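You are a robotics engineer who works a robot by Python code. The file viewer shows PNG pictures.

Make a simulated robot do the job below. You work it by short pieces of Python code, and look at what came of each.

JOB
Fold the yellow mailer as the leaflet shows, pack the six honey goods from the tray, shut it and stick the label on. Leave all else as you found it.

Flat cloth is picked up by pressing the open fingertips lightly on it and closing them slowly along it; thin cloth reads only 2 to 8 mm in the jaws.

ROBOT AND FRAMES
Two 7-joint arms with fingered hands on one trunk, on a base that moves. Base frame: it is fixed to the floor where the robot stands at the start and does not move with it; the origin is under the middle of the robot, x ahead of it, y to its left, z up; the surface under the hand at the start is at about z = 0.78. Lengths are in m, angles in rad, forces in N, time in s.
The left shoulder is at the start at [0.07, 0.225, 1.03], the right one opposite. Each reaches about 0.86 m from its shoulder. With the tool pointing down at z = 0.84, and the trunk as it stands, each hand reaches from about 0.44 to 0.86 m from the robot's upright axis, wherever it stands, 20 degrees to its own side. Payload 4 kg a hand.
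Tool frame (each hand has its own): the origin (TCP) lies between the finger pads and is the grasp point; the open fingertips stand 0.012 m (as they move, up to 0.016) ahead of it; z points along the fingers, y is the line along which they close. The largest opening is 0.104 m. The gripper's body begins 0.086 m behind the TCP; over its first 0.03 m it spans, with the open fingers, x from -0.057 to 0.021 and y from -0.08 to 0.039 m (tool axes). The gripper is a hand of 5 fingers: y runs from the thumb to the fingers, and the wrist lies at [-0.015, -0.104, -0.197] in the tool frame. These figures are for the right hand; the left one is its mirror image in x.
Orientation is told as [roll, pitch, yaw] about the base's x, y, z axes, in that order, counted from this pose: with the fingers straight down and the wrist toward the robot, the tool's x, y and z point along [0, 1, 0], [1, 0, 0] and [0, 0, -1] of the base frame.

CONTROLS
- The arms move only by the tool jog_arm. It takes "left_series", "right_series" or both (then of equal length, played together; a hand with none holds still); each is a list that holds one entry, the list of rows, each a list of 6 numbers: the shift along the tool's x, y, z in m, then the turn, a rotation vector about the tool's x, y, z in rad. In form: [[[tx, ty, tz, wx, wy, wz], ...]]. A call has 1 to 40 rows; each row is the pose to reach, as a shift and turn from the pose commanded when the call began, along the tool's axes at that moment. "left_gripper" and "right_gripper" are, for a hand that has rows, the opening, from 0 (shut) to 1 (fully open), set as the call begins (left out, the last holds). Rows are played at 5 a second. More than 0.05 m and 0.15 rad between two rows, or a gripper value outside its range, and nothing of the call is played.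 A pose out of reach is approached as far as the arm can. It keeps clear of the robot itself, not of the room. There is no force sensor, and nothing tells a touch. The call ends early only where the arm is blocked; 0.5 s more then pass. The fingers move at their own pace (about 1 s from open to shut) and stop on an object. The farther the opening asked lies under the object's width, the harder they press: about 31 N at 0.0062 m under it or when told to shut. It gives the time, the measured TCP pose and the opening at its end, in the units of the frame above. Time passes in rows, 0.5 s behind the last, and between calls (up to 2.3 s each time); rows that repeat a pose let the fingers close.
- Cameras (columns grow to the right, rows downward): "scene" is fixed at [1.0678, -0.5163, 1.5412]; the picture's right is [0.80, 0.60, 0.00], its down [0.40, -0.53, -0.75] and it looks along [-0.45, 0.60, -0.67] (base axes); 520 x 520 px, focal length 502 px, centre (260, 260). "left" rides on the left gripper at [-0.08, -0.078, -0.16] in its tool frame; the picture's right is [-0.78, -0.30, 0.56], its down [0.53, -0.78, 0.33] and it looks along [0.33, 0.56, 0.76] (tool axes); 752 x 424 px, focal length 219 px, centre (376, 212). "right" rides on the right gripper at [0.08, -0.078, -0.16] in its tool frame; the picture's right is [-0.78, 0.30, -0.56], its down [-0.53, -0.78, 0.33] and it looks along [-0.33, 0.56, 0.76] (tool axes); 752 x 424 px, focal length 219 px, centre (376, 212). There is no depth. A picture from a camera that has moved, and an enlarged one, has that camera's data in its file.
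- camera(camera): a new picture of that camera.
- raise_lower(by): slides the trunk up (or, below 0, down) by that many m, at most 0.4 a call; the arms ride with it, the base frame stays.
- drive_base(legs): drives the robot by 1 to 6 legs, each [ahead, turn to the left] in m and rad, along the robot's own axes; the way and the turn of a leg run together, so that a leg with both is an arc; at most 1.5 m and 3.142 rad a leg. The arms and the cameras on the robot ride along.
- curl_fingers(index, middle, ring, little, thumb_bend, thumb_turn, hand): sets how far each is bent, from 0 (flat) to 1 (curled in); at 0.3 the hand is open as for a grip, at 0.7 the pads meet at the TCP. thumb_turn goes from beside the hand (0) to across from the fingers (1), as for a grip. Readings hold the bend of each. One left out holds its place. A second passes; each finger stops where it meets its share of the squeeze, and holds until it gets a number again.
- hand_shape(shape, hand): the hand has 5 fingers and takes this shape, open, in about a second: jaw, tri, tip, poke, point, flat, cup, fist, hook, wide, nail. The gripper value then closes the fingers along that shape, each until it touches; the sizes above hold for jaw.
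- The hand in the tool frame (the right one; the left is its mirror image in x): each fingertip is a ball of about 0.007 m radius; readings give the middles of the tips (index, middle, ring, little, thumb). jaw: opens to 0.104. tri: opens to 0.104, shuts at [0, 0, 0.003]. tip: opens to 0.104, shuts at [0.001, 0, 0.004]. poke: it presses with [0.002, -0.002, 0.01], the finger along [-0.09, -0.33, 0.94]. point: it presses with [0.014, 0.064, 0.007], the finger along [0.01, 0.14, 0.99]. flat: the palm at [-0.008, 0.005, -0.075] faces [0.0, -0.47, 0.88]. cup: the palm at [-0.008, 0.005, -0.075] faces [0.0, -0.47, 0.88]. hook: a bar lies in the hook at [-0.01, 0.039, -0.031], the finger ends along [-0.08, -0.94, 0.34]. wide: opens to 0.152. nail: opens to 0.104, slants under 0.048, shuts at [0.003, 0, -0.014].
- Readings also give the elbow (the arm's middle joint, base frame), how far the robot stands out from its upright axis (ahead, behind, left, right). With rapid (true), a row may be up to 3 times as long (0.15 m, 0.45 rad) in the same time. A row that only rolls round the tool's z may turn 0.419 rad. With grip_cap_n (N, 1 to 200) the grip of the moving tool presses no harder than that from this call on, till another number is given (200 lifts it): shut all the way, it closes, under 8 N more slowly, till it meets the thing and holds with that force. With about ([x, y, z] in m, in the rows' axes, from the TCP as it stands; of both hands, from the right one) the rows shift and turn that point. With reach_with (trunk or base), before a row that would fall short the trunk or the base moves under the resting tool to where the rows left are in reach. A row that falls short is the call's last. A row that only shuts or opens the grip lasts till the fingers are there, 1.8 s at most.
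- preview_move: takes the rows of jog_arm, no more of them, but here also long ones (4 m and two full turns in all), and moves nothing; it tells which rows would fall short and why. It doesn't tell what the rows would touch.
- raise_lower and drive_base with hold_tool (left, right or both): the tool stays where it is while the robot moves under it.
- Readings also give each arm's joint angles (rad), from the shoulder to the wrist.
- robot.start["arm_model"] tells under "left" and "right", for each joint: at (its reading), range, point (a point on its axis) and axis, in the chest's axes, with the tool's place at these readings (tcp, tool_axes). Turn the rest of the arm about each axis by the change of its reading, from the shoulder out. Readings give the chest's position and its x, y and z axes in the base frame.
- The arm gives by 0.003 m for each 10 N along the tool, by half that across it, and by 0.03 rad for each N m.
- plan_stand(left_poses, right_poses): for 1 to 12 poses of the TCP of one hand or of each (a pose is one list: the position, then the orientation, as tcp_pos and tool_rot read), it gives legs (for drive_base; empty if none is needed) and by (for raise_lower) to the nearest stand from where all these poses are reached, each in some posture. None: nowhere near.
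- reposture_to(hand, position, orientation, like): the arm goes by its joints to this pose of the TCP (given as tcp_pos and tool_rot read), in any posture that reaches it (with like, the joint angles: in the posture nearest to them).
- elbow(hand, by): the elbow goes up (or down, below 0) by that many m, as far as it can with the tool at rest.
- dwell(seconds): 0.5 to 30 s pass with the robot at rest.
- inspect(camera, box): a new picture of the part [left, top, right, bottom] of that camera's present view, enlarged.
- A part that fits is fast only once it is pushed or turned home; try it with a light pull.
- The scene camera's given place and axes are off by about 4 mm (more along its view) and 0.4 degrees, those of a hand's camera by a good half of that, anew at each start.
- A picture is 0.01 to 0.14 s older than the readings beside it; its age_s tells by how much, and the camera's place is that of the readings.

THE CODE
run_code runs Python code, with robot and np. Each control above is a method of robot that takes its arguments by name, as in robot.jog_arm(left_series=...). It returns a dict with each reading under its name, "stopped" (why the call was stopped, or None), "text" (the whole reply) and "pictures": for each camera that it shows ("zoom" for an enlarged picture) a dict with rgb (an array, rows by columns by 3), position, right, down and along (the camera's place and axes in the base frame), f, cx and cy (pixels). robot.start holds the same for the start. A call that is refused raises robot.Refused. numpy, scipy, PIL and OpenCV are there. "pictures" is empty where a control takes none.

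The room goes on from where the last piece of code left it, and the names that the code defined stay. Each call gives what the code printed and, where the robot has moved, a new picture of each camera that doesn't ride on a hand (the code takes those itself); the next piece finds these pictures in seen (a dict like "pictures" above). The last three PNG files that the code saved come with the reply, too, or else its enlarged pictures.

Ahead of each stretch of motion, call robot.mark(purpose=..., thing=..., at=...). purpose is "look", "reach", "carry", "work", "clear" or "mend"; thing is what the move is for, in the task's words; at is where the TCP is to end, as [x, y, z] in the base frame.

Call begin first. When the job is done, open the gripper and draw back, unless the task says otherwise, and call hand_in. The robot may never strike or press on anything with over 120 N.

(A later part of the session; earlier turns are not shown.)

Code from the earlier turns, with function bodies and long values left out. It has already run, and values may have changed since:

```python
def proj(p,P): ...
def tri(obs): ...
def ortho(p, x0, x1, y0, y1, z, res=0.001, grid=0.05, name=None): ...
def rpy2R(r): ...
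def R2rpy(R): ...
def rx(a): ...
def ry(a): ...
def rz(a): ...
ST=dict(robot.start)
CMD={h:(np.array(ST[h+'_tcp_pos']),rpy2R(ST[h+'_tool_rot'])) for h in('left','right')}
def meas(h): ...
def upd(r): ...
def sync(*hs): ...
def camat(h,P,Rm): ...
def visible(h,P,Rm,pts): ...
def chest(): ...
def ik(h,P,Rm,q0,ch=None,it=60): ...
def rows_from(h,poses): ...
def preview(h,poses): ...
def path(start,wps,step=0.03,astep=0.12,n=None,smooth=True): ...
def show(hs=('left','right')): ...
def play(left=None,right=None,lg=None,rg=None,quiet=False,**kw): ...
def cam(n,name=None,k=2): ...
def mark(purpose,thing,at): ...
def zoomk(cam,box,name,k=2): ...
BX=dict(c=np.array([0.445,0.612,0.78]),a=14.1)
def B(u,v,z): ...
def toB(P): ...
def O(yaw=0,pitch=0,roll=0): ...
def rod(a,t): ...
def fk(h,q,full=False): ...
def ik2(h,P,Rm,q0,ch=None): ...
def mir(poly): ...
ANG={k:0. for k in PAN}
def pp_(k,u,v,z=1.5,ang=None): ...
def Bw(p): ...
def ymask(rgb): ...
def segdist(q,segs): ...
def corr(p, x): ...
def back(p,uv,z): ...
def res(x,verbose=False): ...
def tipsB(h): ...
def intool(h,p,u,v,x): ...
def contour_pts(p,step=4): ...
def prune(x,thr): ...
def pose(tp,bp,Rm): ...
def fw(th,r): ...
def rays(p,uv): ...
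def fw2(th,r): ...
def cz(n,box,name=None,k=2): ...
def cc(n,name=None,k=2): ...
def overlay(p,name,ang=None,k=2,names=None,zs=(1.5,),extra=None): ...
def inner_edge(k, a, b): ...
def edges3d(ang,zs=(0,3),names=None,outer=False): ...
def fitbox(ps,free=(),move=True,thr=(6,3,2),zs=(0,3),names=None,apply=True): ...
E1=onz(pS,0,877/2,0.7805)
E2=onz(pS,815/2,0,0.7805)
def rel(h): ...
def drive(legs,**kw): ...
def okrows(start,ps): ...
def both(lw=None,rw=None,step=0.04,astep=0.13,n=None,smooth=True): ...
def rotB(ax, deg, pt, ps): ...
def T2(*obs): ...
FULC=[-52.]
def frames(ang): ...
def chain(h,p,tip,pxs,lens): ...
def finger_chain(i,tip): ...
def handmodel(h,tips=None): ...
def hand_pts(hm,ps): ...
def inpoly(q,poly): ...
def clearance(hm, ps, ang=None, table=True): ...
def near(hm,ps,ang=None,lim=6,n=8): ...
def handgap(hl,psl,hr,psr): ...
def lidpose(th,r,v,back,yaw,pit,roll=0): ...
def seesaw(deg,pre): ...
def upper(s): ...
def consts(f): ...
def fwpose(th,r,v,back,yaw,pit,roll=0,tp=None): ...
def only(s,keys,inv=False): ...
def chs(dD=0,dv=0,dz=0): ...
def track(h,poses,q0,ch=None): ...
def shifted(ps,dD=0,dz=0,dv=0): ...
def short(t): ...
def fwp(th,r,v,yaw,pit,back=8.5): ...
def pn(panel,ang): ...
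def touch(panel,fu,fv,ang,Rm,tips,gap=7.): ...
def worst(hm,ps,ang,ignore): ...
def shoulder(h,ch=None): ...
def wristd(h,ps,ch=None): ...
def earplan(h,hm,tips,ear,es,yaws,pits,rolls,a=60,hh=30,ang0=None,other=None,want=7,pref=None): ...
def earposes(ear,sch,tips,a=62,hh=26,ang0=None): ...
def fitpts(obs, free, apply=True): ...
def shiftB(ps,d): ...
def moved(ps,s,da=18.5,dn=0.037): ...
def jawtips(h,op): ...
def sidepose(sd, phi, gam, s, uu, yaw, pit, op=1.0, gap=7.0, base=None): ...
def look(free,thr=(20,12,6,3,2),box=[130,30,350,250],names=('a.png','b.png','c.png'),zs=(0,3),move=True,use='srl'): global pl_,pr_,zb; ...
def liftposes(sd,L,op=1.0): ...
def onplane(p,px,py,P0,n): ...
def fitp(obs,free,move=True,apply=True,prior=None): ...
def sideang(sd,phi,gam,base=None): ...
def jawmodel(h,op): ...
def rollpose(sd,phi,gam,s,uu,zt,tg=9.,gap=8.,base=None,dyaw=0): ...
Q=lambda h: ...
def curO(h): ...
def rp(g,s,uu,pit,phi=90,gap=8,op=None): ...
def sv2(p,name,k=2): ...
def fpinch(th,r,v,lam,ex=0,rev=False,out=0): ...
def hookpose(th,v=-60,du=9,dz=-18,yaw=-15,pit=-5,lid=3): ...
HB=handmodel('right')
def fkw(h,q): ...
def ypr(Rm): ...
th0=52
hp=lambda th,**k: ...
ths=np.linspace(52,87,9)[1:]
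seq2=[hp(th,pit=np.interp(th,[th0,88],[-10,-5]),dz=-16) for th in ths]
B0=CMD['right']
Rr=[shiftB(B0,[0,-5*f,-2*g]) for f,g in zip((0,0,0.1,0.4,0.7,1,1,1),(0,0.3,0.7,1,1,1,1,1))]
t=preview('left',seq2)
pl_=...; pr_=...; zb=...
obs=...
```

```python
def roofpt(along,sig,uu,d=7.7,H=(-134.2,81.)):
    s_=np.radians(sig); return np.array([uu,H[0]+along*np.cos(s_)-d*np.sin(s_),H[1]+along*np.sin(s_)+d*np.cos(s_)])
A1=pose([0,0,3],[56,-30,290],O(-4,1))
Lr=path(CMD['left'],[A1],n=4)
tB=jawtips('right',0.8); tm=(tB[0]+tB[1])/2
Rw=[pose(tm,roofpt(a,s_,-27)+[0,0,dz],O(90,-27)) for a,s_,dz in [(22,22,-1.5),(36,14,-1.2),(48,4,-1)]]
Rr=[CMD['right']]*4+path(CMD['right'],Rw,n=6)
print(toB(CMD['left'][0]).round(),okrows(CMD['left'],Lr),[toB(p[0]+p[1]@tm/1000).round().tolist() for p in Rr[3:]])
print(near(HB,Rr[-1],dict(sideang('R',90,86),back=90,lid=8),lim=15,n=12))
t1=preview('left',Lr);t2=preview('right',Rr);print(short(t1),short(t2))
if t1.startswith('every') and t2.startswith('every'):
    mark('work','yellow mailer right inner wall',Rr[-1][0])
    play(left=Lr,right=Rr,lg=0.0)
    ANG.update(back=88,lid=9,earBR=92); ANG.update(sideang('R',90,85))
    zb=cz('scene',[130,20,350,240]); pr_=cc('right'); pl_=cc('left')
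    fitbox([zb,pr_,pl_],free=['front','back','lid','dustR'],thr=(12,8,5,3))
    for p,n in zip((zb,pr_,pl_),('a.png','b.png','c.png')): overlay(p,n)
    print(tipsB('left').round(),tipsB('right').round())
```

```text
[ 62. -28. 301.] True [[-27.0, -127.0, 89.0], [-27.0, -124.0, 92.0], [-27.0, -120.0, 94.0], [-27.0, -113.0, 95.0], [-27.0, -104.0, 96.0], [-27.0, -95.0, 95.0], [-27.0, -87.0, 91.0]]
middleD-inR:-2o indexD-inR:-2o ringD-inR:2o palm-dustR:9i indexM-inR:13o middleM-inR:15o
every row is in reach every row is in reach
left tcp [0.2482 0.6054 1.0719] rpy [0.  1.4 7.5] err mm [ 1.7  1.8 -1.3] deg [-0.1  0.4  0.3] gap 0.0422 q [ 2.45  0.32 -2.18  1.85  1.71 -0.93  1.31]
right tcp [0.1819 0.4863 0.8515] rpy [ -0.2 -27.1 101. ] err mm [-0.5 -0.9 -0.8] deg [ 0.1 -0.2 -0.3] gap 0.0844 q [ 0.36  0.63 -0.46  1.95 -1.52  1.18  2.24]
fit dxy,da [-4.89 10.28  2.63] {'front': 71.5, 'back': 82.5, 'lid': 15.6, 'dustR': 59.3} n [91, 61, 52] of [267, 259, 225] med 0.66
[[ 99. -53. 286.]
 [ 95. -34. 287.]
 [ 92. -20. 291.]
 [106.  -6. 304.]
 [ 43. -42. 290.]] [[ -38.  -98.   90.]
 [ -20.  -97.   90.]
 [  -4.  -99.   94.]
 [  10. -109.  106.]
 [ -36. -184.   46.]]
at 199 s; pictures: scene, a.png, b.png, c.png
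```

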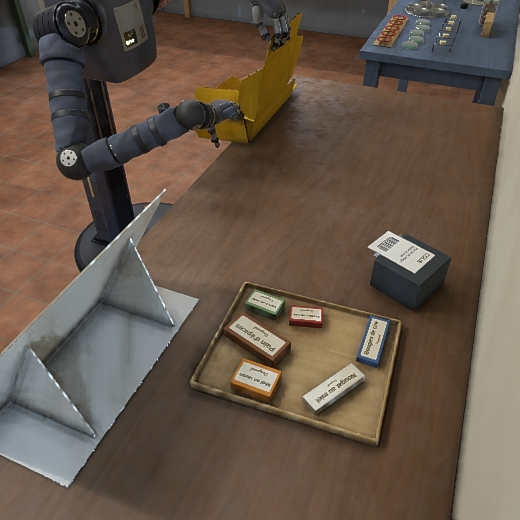

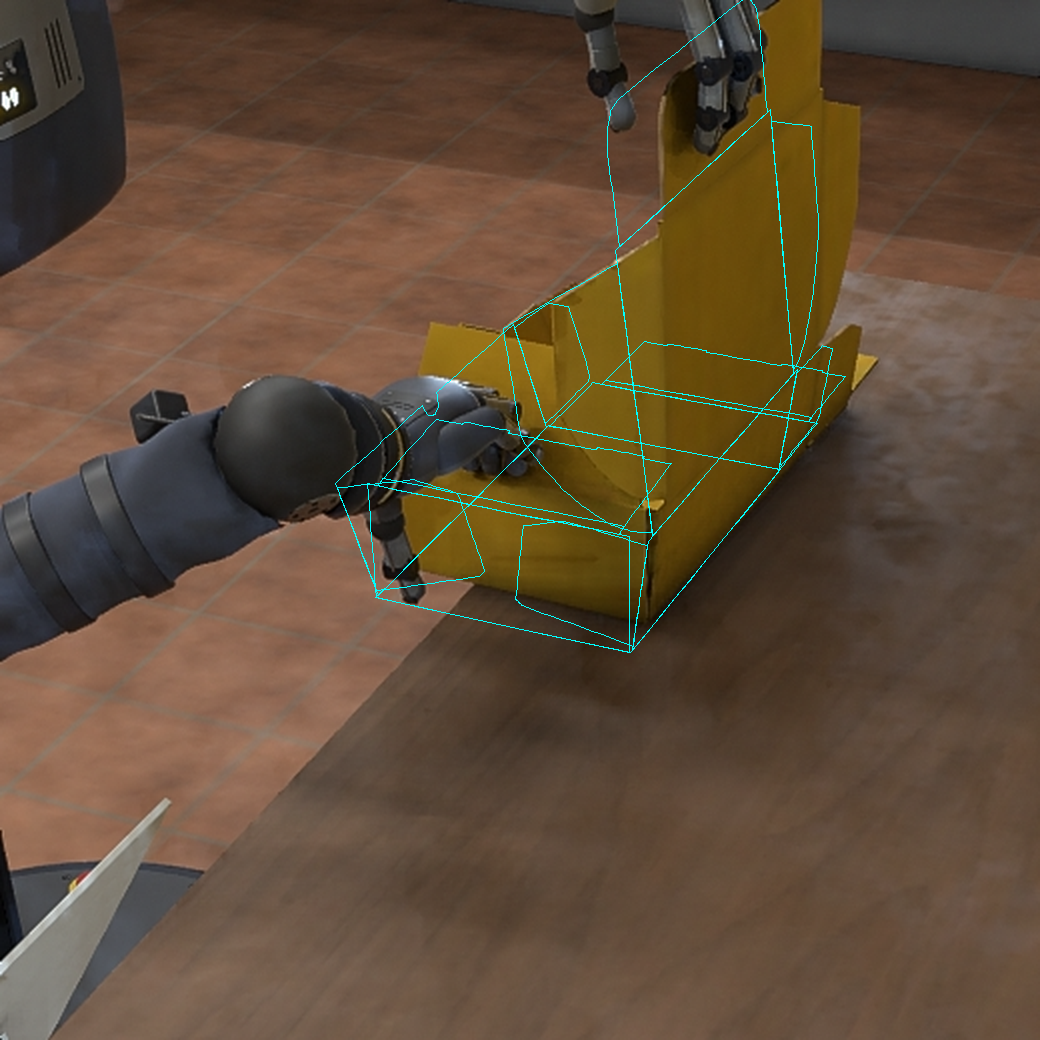

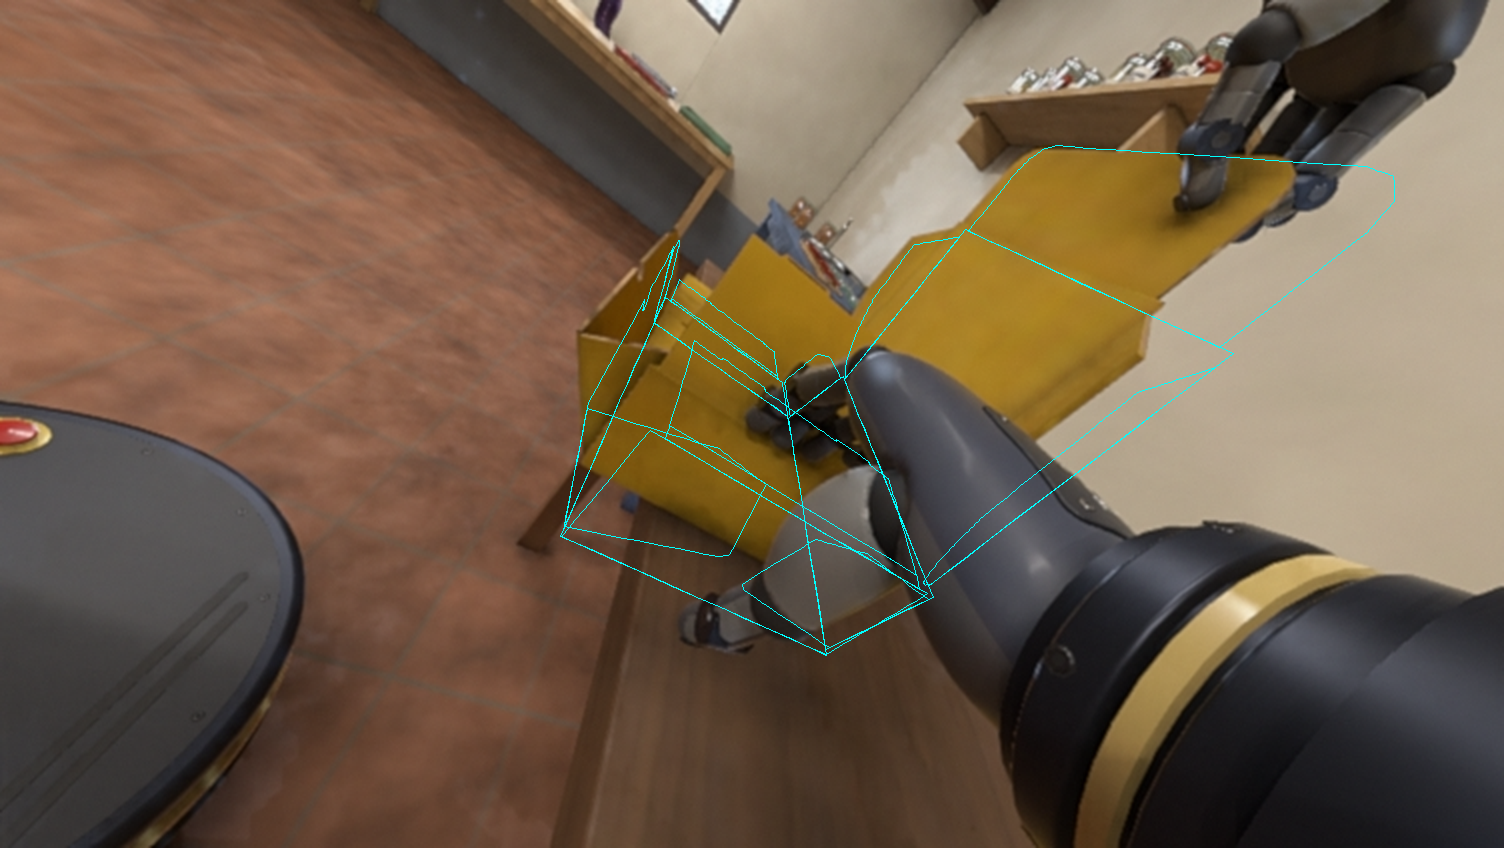

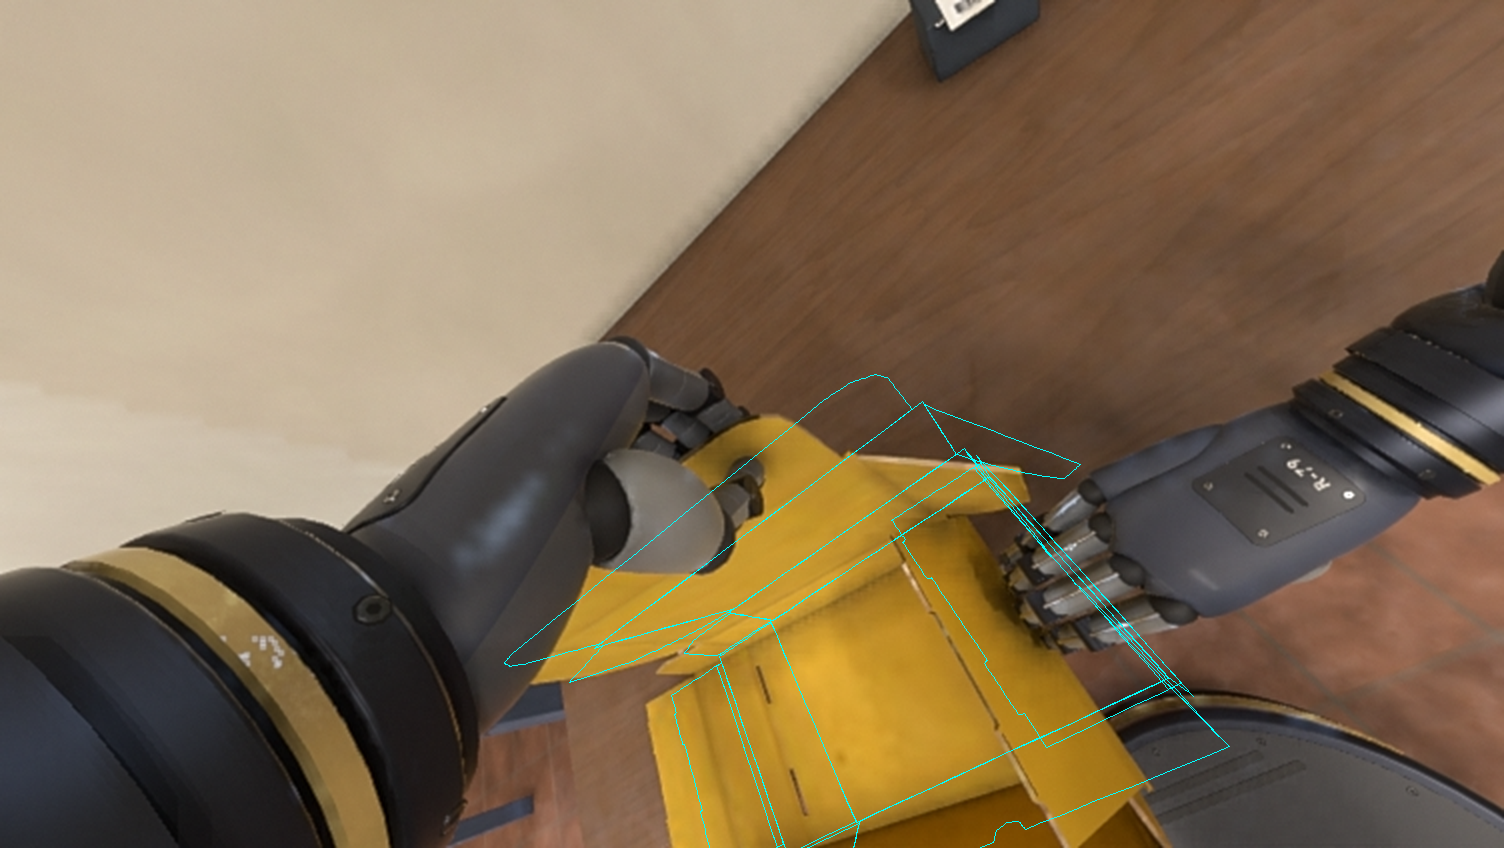

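```python
print(ST['text'][:1500])
obs=[(zb,'outR',88,-134,1,648,620),(zb,'inR',-80,-295,0,431,323),(zb,'inL',80,295,2,879,358),(zb,'dustR',301.5,-191.5,1.5,552,300),(zb,'lid',332.6,-123.4,1.5,659,222),(zb,'lid',332.6,123.4,1.5,822,90),
(pr_,'front',-164,-131,1.5,579,332),(pr_,'outR',-88,-134,1,583,463),(pr_,'inR',-80,-295,0,752,235),(pr_,'lid',332.6,-123.4,1.5,1163,302),
(pl_,'inR',80,-295,1.5,891,537),(pl_,'outR',-87,-212,1.5,1148,786),(pl_,'inL',80,295,3,648,706),(pl_,'inR',-80,-295,1.5,1068,848)]
ANG.update(front=72,back=82,lid=9,dustR=37); ANG.update(sideang('R',95,50))
fitp(obs,['outR','gamR','front','back','lid','dustR'])
fitbox([zb,pr_,pl_],free=['front','back','lid','dustR','outR'],thr=(8,5,3))
for p,n in zip((zb,pr_,pl_),('a.png','b.png','c.png')): overlay(p,n)
print(BX,tipsB('left').round(),tipsB('right').round(),toB(E1).round(),toB(E2).round())
```

```text
t: 198.1
left_tcp_pos: [0.2482, 0.6054, 1.0719]
left_tool_rot: [0.0, 0.025, 0.131]
left_finger_gap: 0.0422
left_shape: jaw
left_bend: [0.44, 0.48, 0.52, 0.44, 0.65, 1.0]
left_fingertips: [[-0.0063, 0.0413, 0.0048], [0.0118, 0.0351, 0.004], [0.0263, 0.0308, 0.0004], [0.0417, 0.0423, -0.013], [-0.0015, -0.0156, 0.0025]]
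left_joint angles: [2.452, 0.321, -2.182, 1.852, 1.707, -0.934, 1.309]
left_elbow: [-0.0571, 0.821, 1.3699]
right_tcp_pos: [0.1819, 0.4863, 0.8515]
right_tool_rot: [-0.004, -0.473, 1.763]
right_finger_gap: 0.0844
right_shape: jaw
right_bend: [0.38, 0.38, 0.38, 0.39, 0.37, 0.98]
right_fingertips: [[0.0066, 0.0477, 0.0039], [-0.0112, 0.0493, 0.0044], [-0.0281, 0.0495, 0.0002], [-0.0427, 0.0476, -0.0147], [-0.0003, -0.0488, 0.0029]]
right_joint angles: [0.365, 0.63, -0.456, 1.95, -1.524, 1.18, 2.241]
right_elbow: [0.0303, 0.0924, 0.8847]
left joints allow a turn about the tool's z of: [2.793, -2.269]
right joints allow a turn about the tool's z of: [1.047, -6.283]
trunk travel left (down, up): [-0.626, 0.314]
robot x, y, heading: [-0.2474, 0.4442, 0.257]
stands out: [0.592, 0.27, 0.385, 0.491]
chest position: [-0.2493, 0.4457, 1.1309]
chest axes: [[0.9681, 0.2505, -0.0001], [-0.2505, 0.9681, 0.0001], [0.0002, -0.0001, 1.0]]
[-17.6  42.8  -2.8] {'outR': np.float64(81.2), 'gamR': np.float64(41.6), 'front': np.float64(66.4), 'back': np.float64(89.4), 'lid': np.float64(-1.2), 'dustR': np.float64(32.1)} [[-7.6, -1.2], [-11.6, -0.4], [-4.9, -1.7], [-0.2, 0.3], [-1.6, 0.3], [-0.0, -0.3], [0.4, -2.8], [-8.2, -3.7], [-0.8, -1.1], [0.0, 9.3], [-3.2, -15.2], [-0.2, -18.7], [-3.0, -1.1], [-1.7, -19.4]]
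fit dxy,da [0.77 3.09 0.21] {'front': 66.0, 'back': 83.7, 'lid': 8.1, 'dustR': 34.8, 'outR': 79.9} n [199, 161, 134] of [267, 259, 225] med 0.61
{'c': array([0.164 , 0.6783, 0.7802]), 'a': np.float64(11.213434924494802)} [[109. -97. 286.]
 [104. -78. 287.]
 [101. -64. 291.]
 [114. -49. 304.]
 [ 53. -88. 290.]] [[ -26. -148.   90.]
 [  -8. -146.   90.]
 [   9. -148.   94.]
 [  23. -156.  106.]
 [ -20. -234.   46.]] [ -16. -339.    0.] [-46. 192.   0.]
at 199 s; pictures: a.png, b.png, c.png
```

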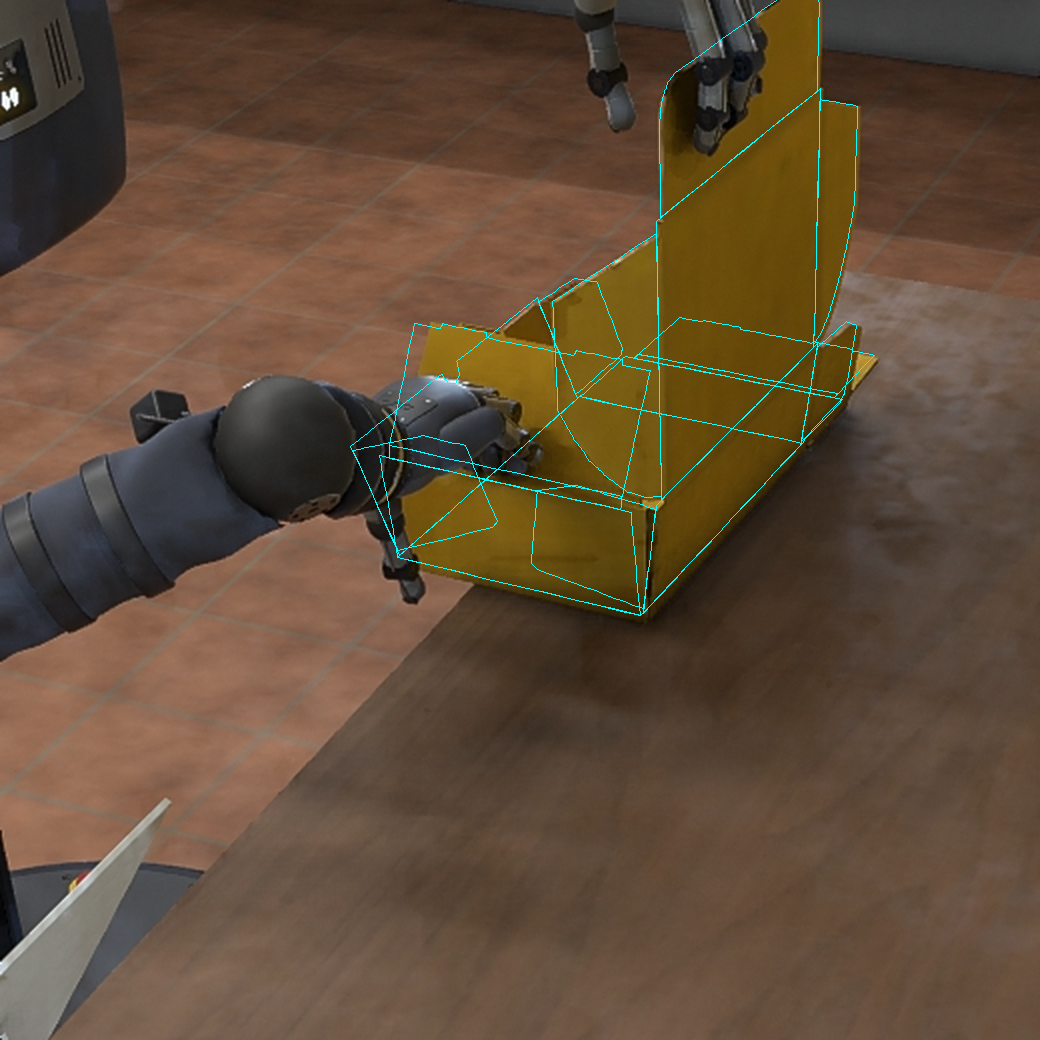

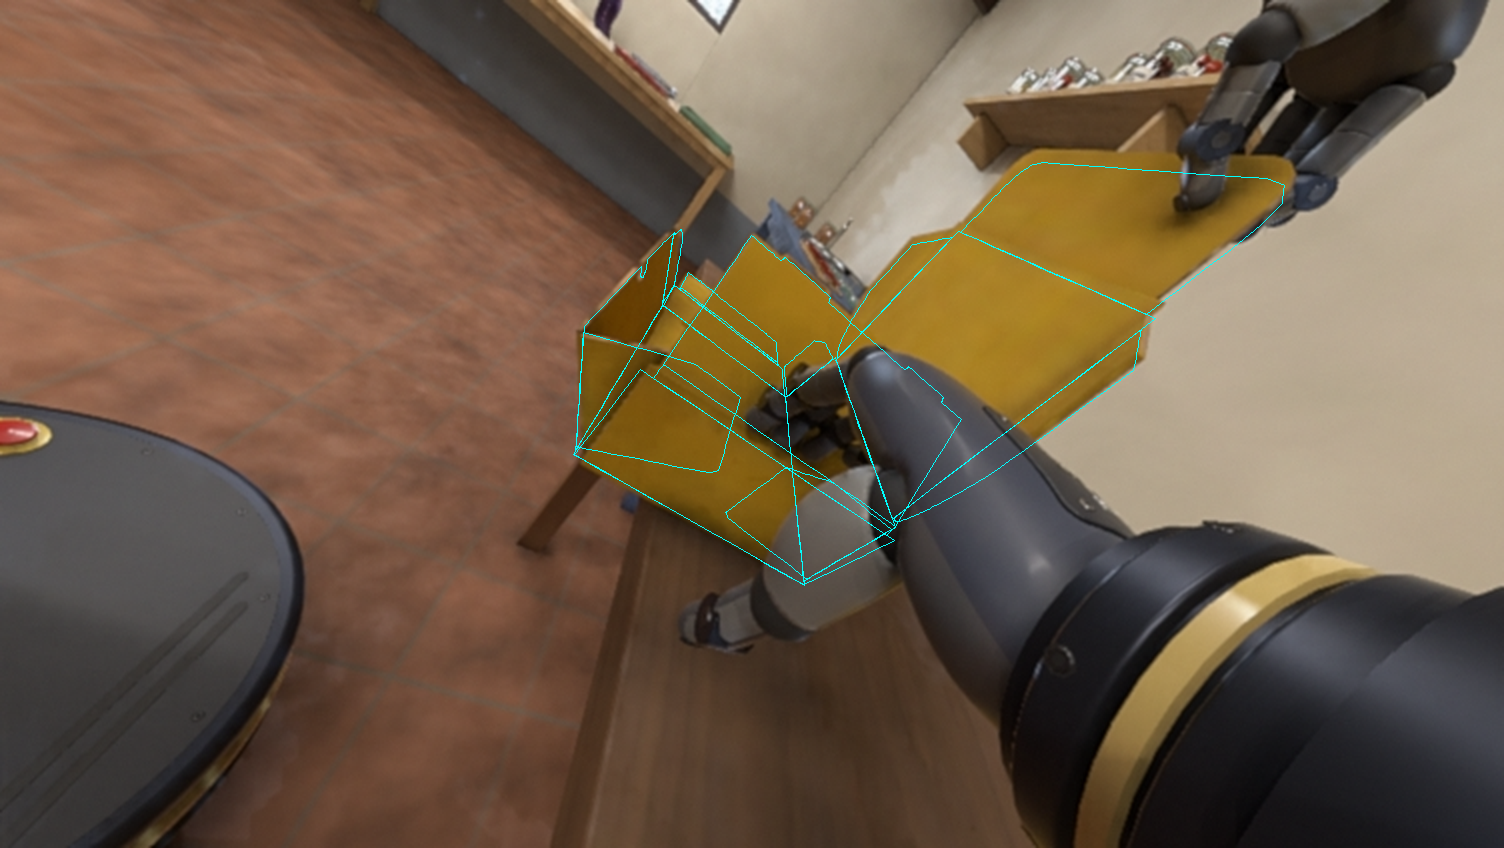

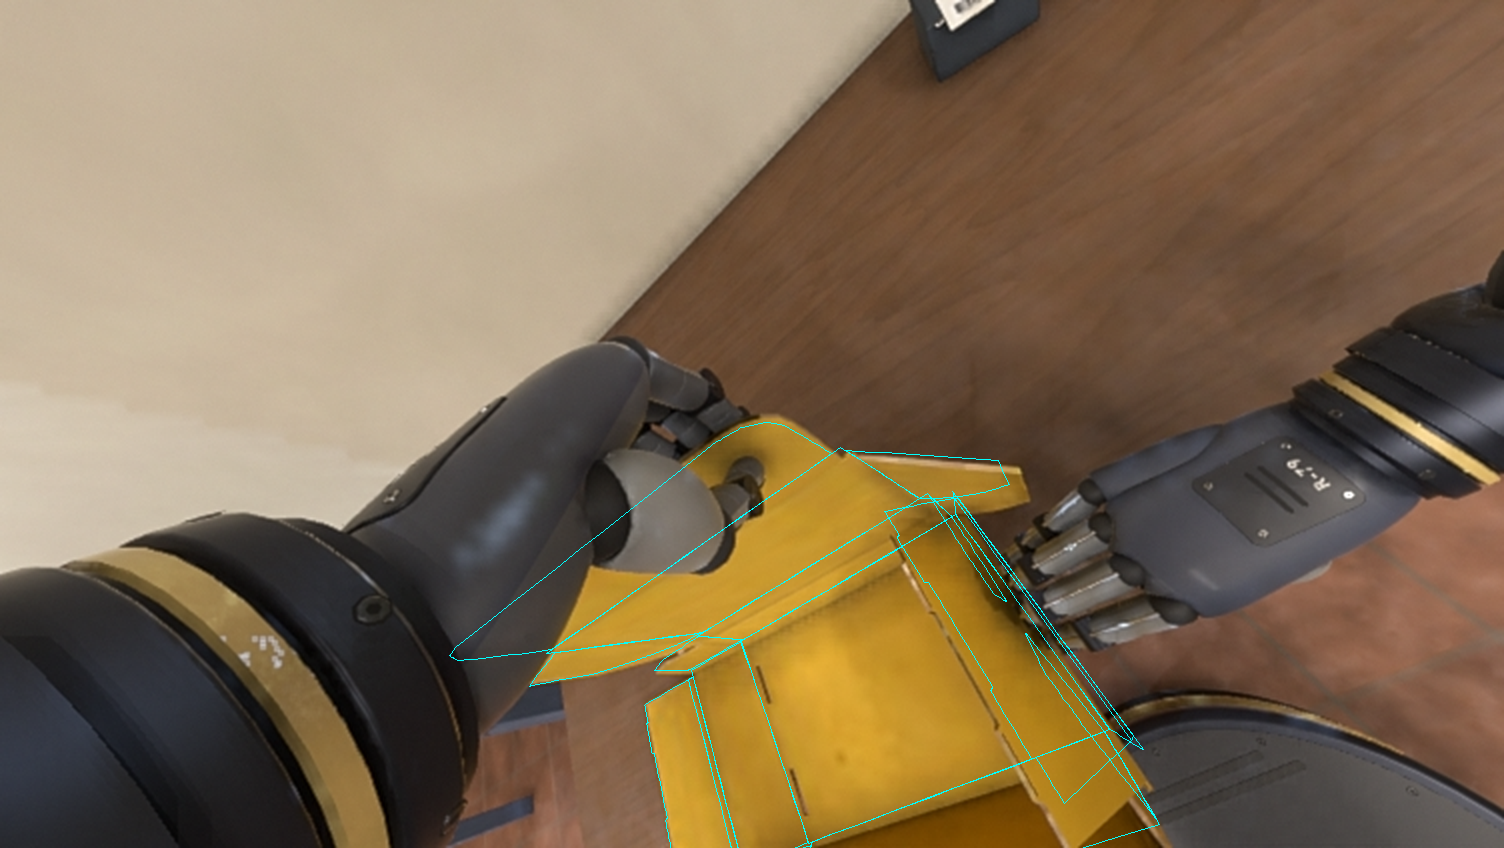

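```python
zb=cz('scene',[170,0,330,160],'a.png'); pr_=cc('right','b.png'); pl_=cc('left','c.png')
```

```text
at 199 s; pictures: a.png, b.png, c.png
```

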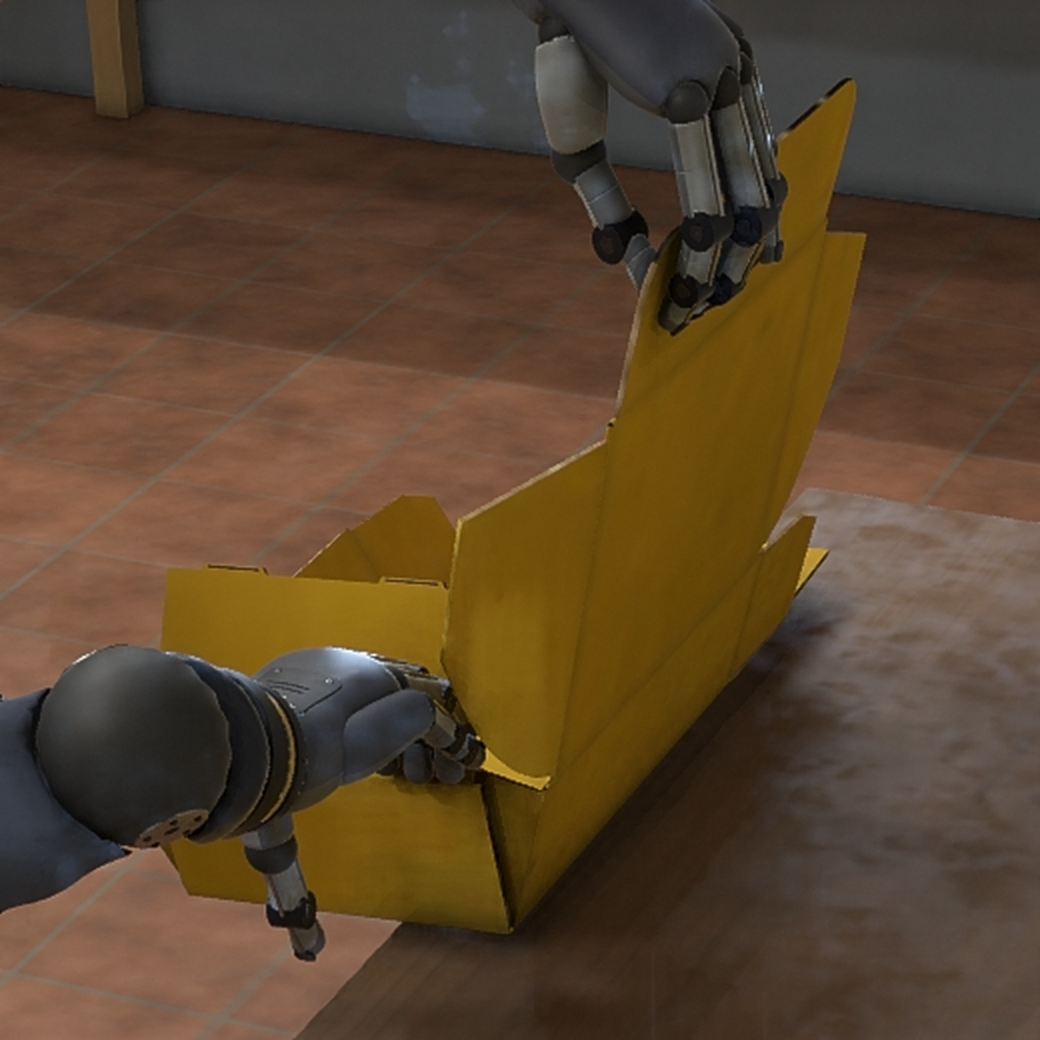

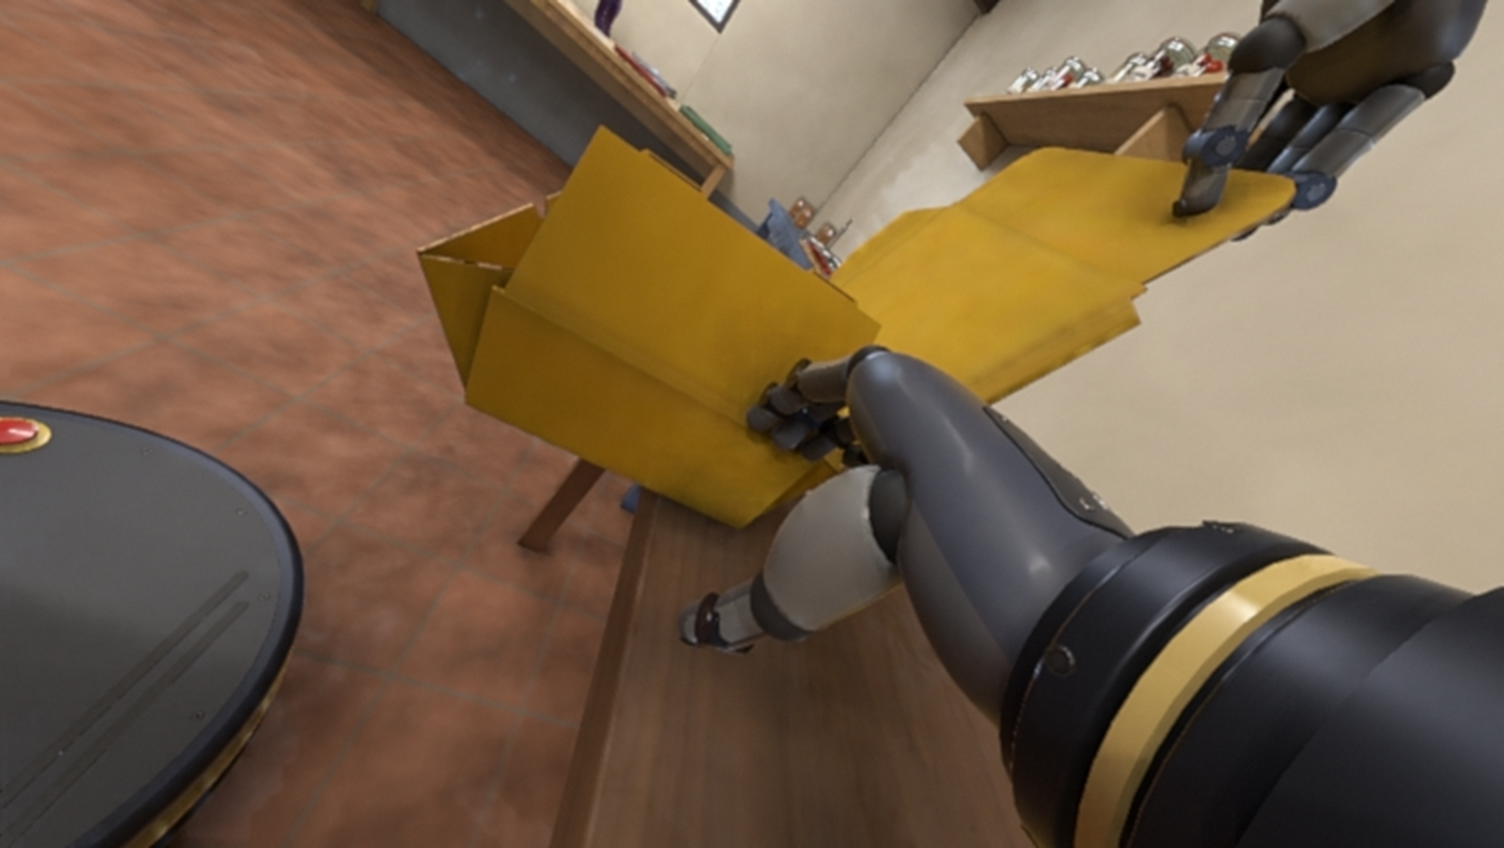

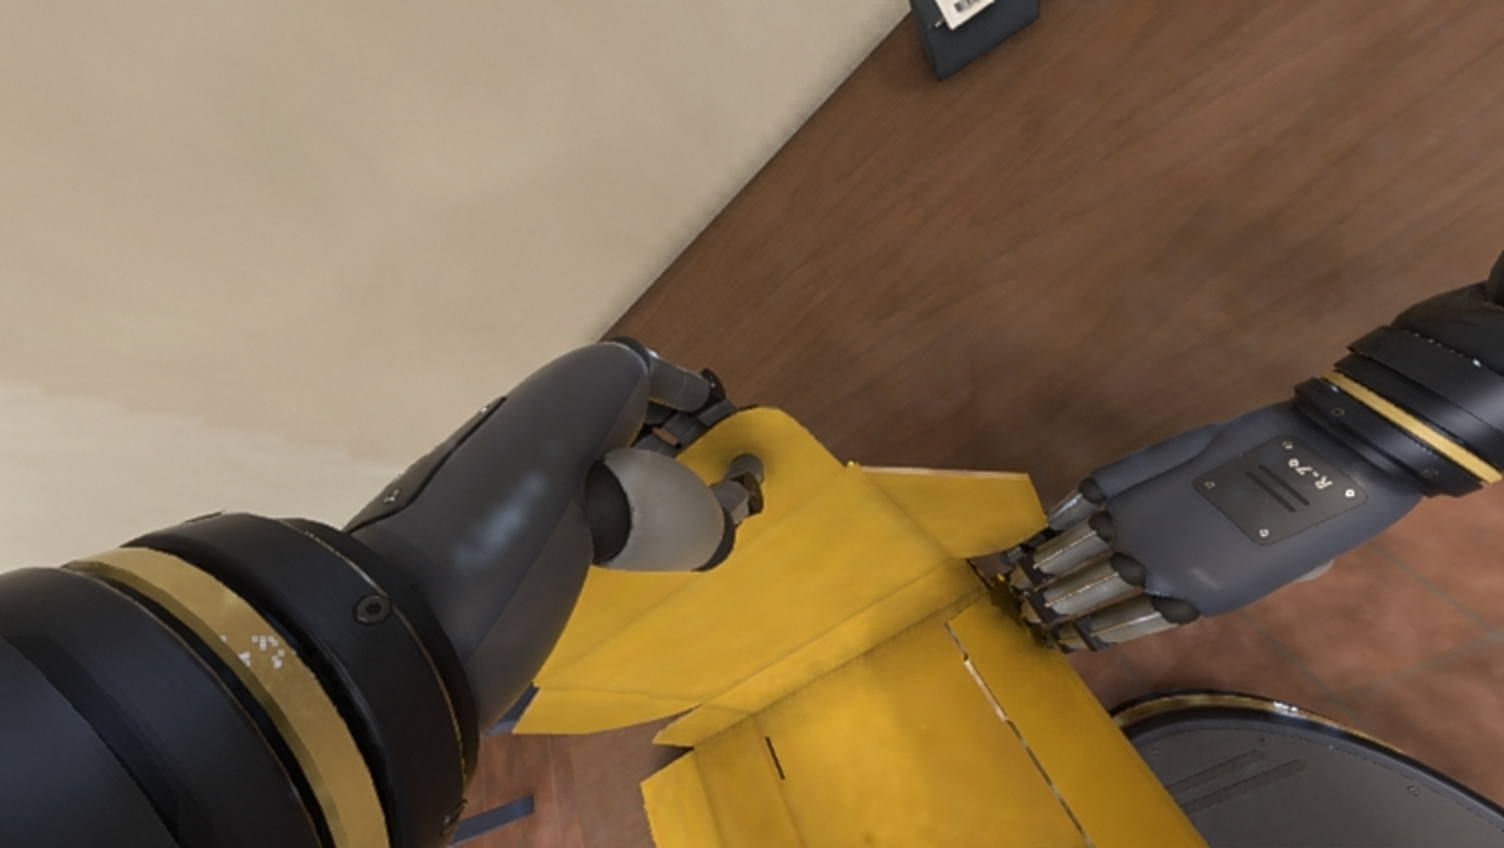

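```python
r_=upd(robot.camera(camera='scene'))
print(ST['t'],ST['left_bend'],ST['left_finger_gap']); show()
zb=cz('scene',[170,0,330,160],'a.png'); pr_=cc('right','b.png'); pl_=cc('left','c.png')
```

```text
198.1 [0.44, 0.48, 0.52, 0.44, 0.65, 1.0] 0.0422
left tcp [0.2482 0.6054 1.0719] rpy [0.  1.4 7.5] err mm [ 1.7  1.8 -1.3] deg [-0.1  0.4  0.3] gap 0.0422 q [ 2.45  0.32 -2.18  1.85  1.71 -0.93  1.31]
right tcp [0.1819 0.4863 0.8515] rpy [ -0.2 -27.1 101. ] err mm [-0.5 -0.9 -0.8] deg [ 0.1 -0.2 -0.3] gap 0.0844 q [ 0.36  0.63 -0.46  1.95 -1.52  1.18  2.24]
at 199 s; pictures: a.png, b.png, c.png
```

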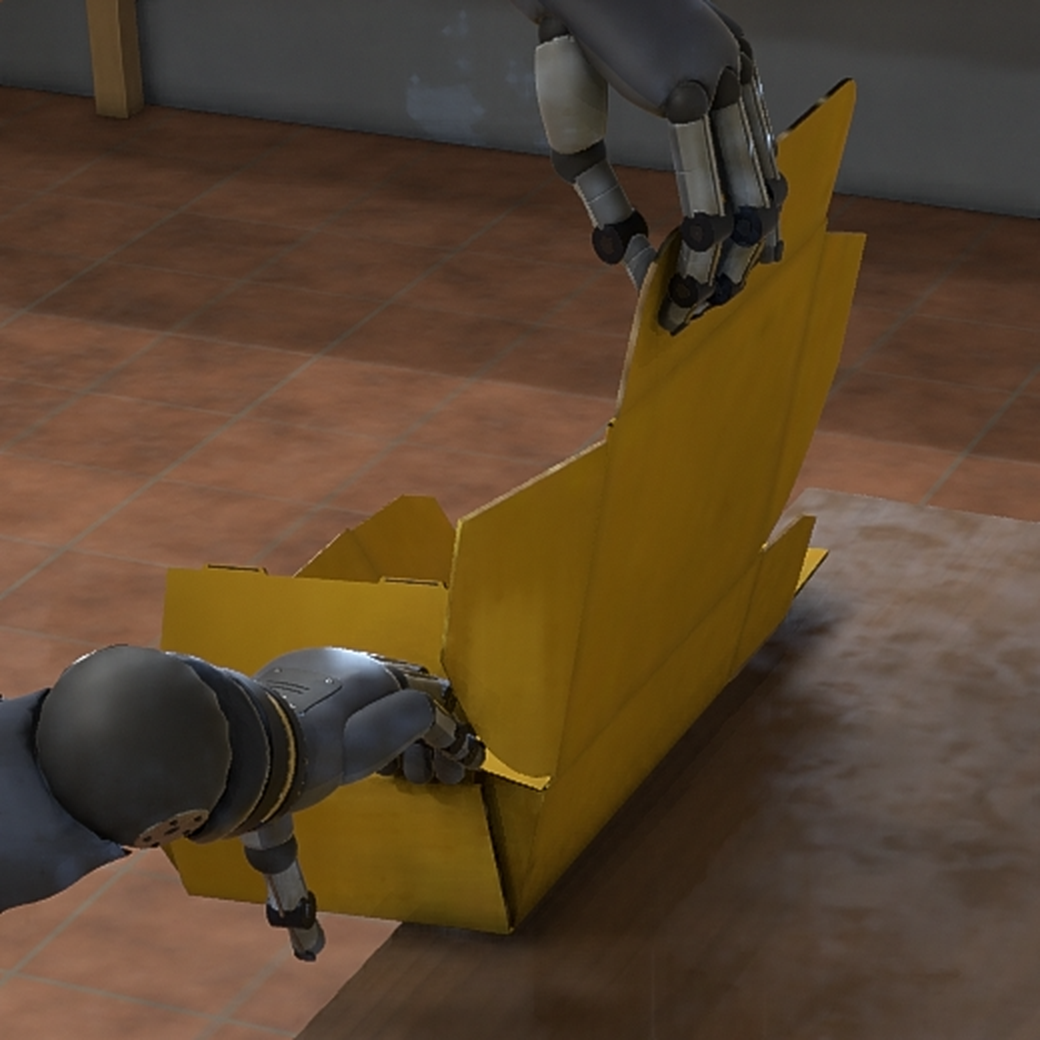

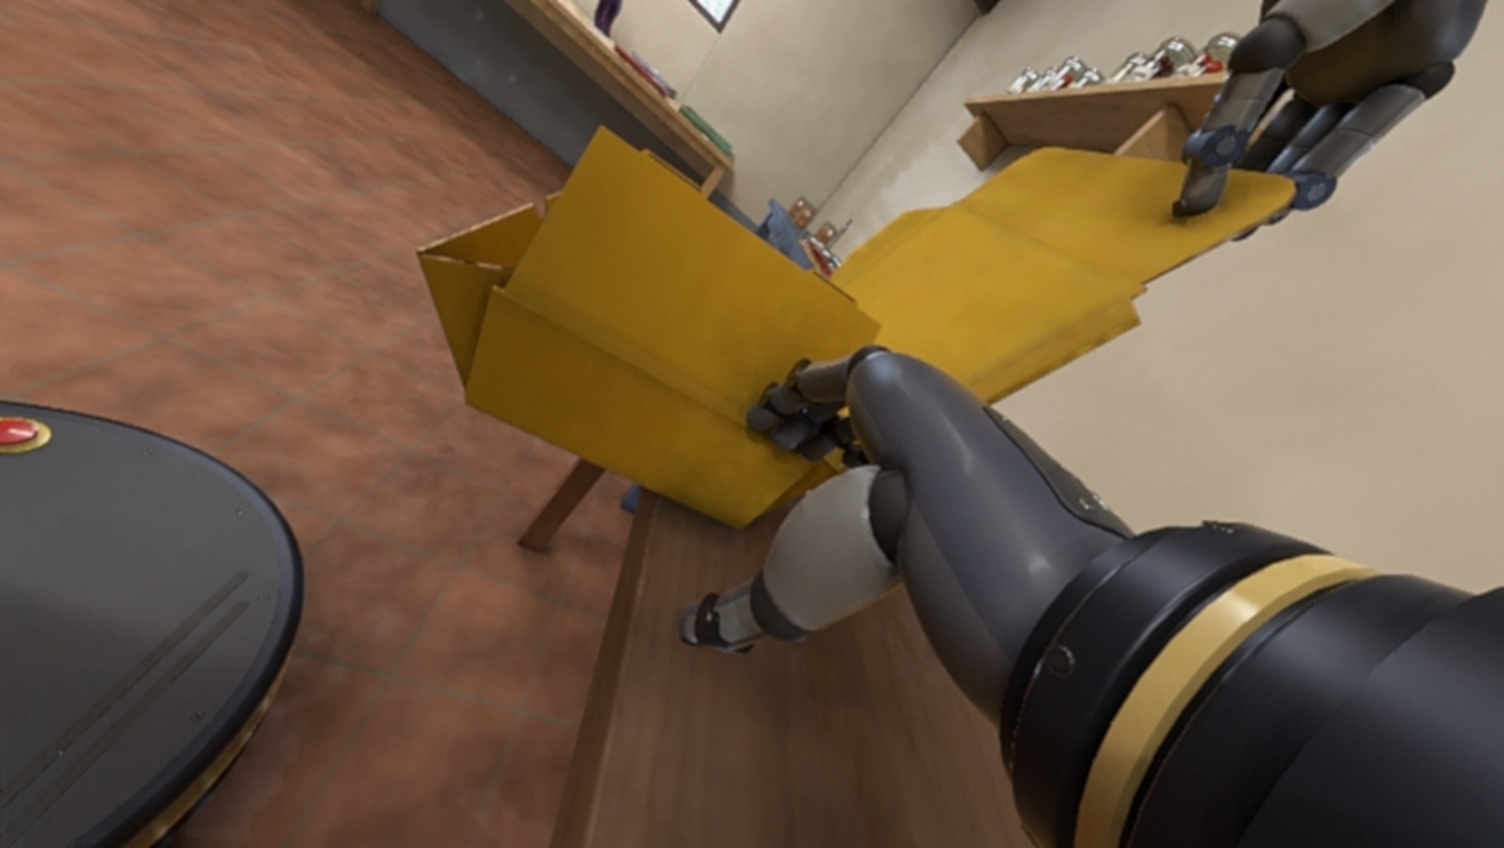

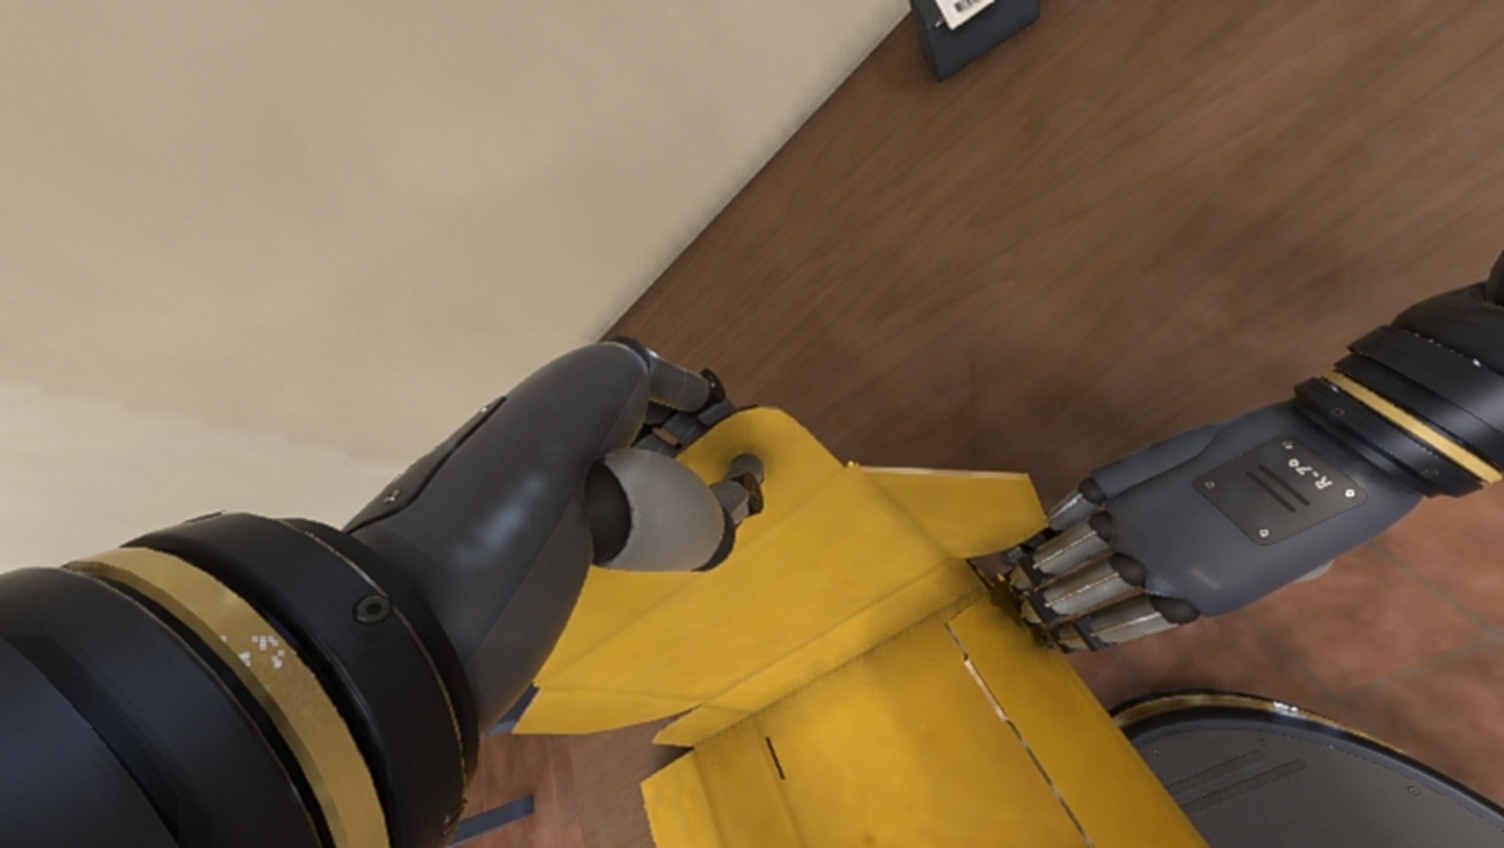

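```python
FULC[0]=88
obs=[(zb,'outR',88,-134,1,511,932),(zb,'outR',-88,-134,1,188,893),(zb,'outR',87,-212,0,482,783),(zb,'inR',-80,-295,0,168,570),(zb,'inL',80,295,2,828,551),(zb,'dustR',301.5,-191.5,1.5,460,521),(zb,'lid',332.6,-123.4,1.5,611,423),(zb,'lid',332.6,123.4,1.5,827,218),(zb,'dustL',301.5,191.5,1.5,865,234),
(zb,'back',163.8,-131,1,545,787),(zb,'earBL',145,212,1,815,517),(zb,'earFL',-145,212,3,435,497),
(pr_,'front',-164,-131,1.5,418,251),(pr_,'outR',-88,-134,1,466,403),(pr_,'outR',88,-134,1,741,528),(pr_,'outR',-87,-212,0,493,287),(pr_,'inR',-80,-295,0,601,125),(pr_,'inR',80,-295,0,881,325),(pr_,'lid',332.6,-123.4,1.5,1146,289),(pr_,'dustR',301.5,-191.5,1.5,1140,321),
(pl_,'inR',80,-295,1.5,947,624),(pl_,'inL',80,295,3,641,783),(pl_,'lid',332.6,-123.4,3,850,464),(pl_,'dustR',301.5,-191.5,2,1028,474),(pl_,'dustL',301.5,191.5,3,512,733)]
ANG.update(front=65,back=80,lid=0,dustR=37,tilt=-8); ANG.update(sideang('R',75,40))
fitp(obs,['outR','gamR','front','back','lid','dustR','tilt','roll'])
fitbox([zb,pr_,pl_],free=['tuck'],thr=(25,12,6,3),move=False)
for p,n in zip((zb,pr_,pl_),('a.png','b.png','c.png')): overlay(p,n)
print(BX,tipsB('left').round(),tipsB('right').round(),toB(E1).round(),toB(E2).round())
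```

```text
[-66.   -3.1   1.3] {'outR': np.float64(82.9), 'gamR': np.float64(28.5), 'front': np.float64(59.6), 'back': np.float64(73.5), 'lid': np.float64(1.2), 'dustR': np.float64(26.1), 'tilt': np.float64(4.8), 'roll': np.float64(0.2)} [[-0.4, 1.5], [-1.9, -1.5], [0.1, 2.1], [-0.9, -4.4], [0.0, 20.4], [5.5, 0.1], [0.6, -0.3], [0.4, 11.7], [-0.2, 15.0], [-1.1, 1.0], [-1.9, 17.0], [2.5, 15.4], [-0.3, 1.2], [-2.4, 0.0], [-4.3, 2.1], [2.0, 2.0], [1.1, 0.5], [0.8, 3.1], [-17.9, -0.3], [-11.0, 2.9], [0.0, 2.1], [11.7, -2.2], [-4.1, 16.4], [-9.5, 9.6], [10.3, 7.9]]
fit dxy,da [0. 0. 0.] {'tuck': 3.7} n [219, 185, 47] of [402, 280, 212] med 0.81
{'c': array([0.0979, 0.6752, 0.7802]), 'a': np.float64(12.498986776584204)} [[ 172. -111.  286.]
 [ 167.  -92.  287.]
 [ 165.  -77.  291.]
 [ 178.  -63.  304.]
 [ 116. -101.  290.]] [[  36. -158.   90.]
 [  53. -157.   90.]
 [  70. -159.   94.]
 [  85. -168.  106.]
 [  40. -245.   46.]] [  41. -350.    0.] [ 23. 182.   0.]
at 199 s; pictures: a.png, b.png, c.png
```

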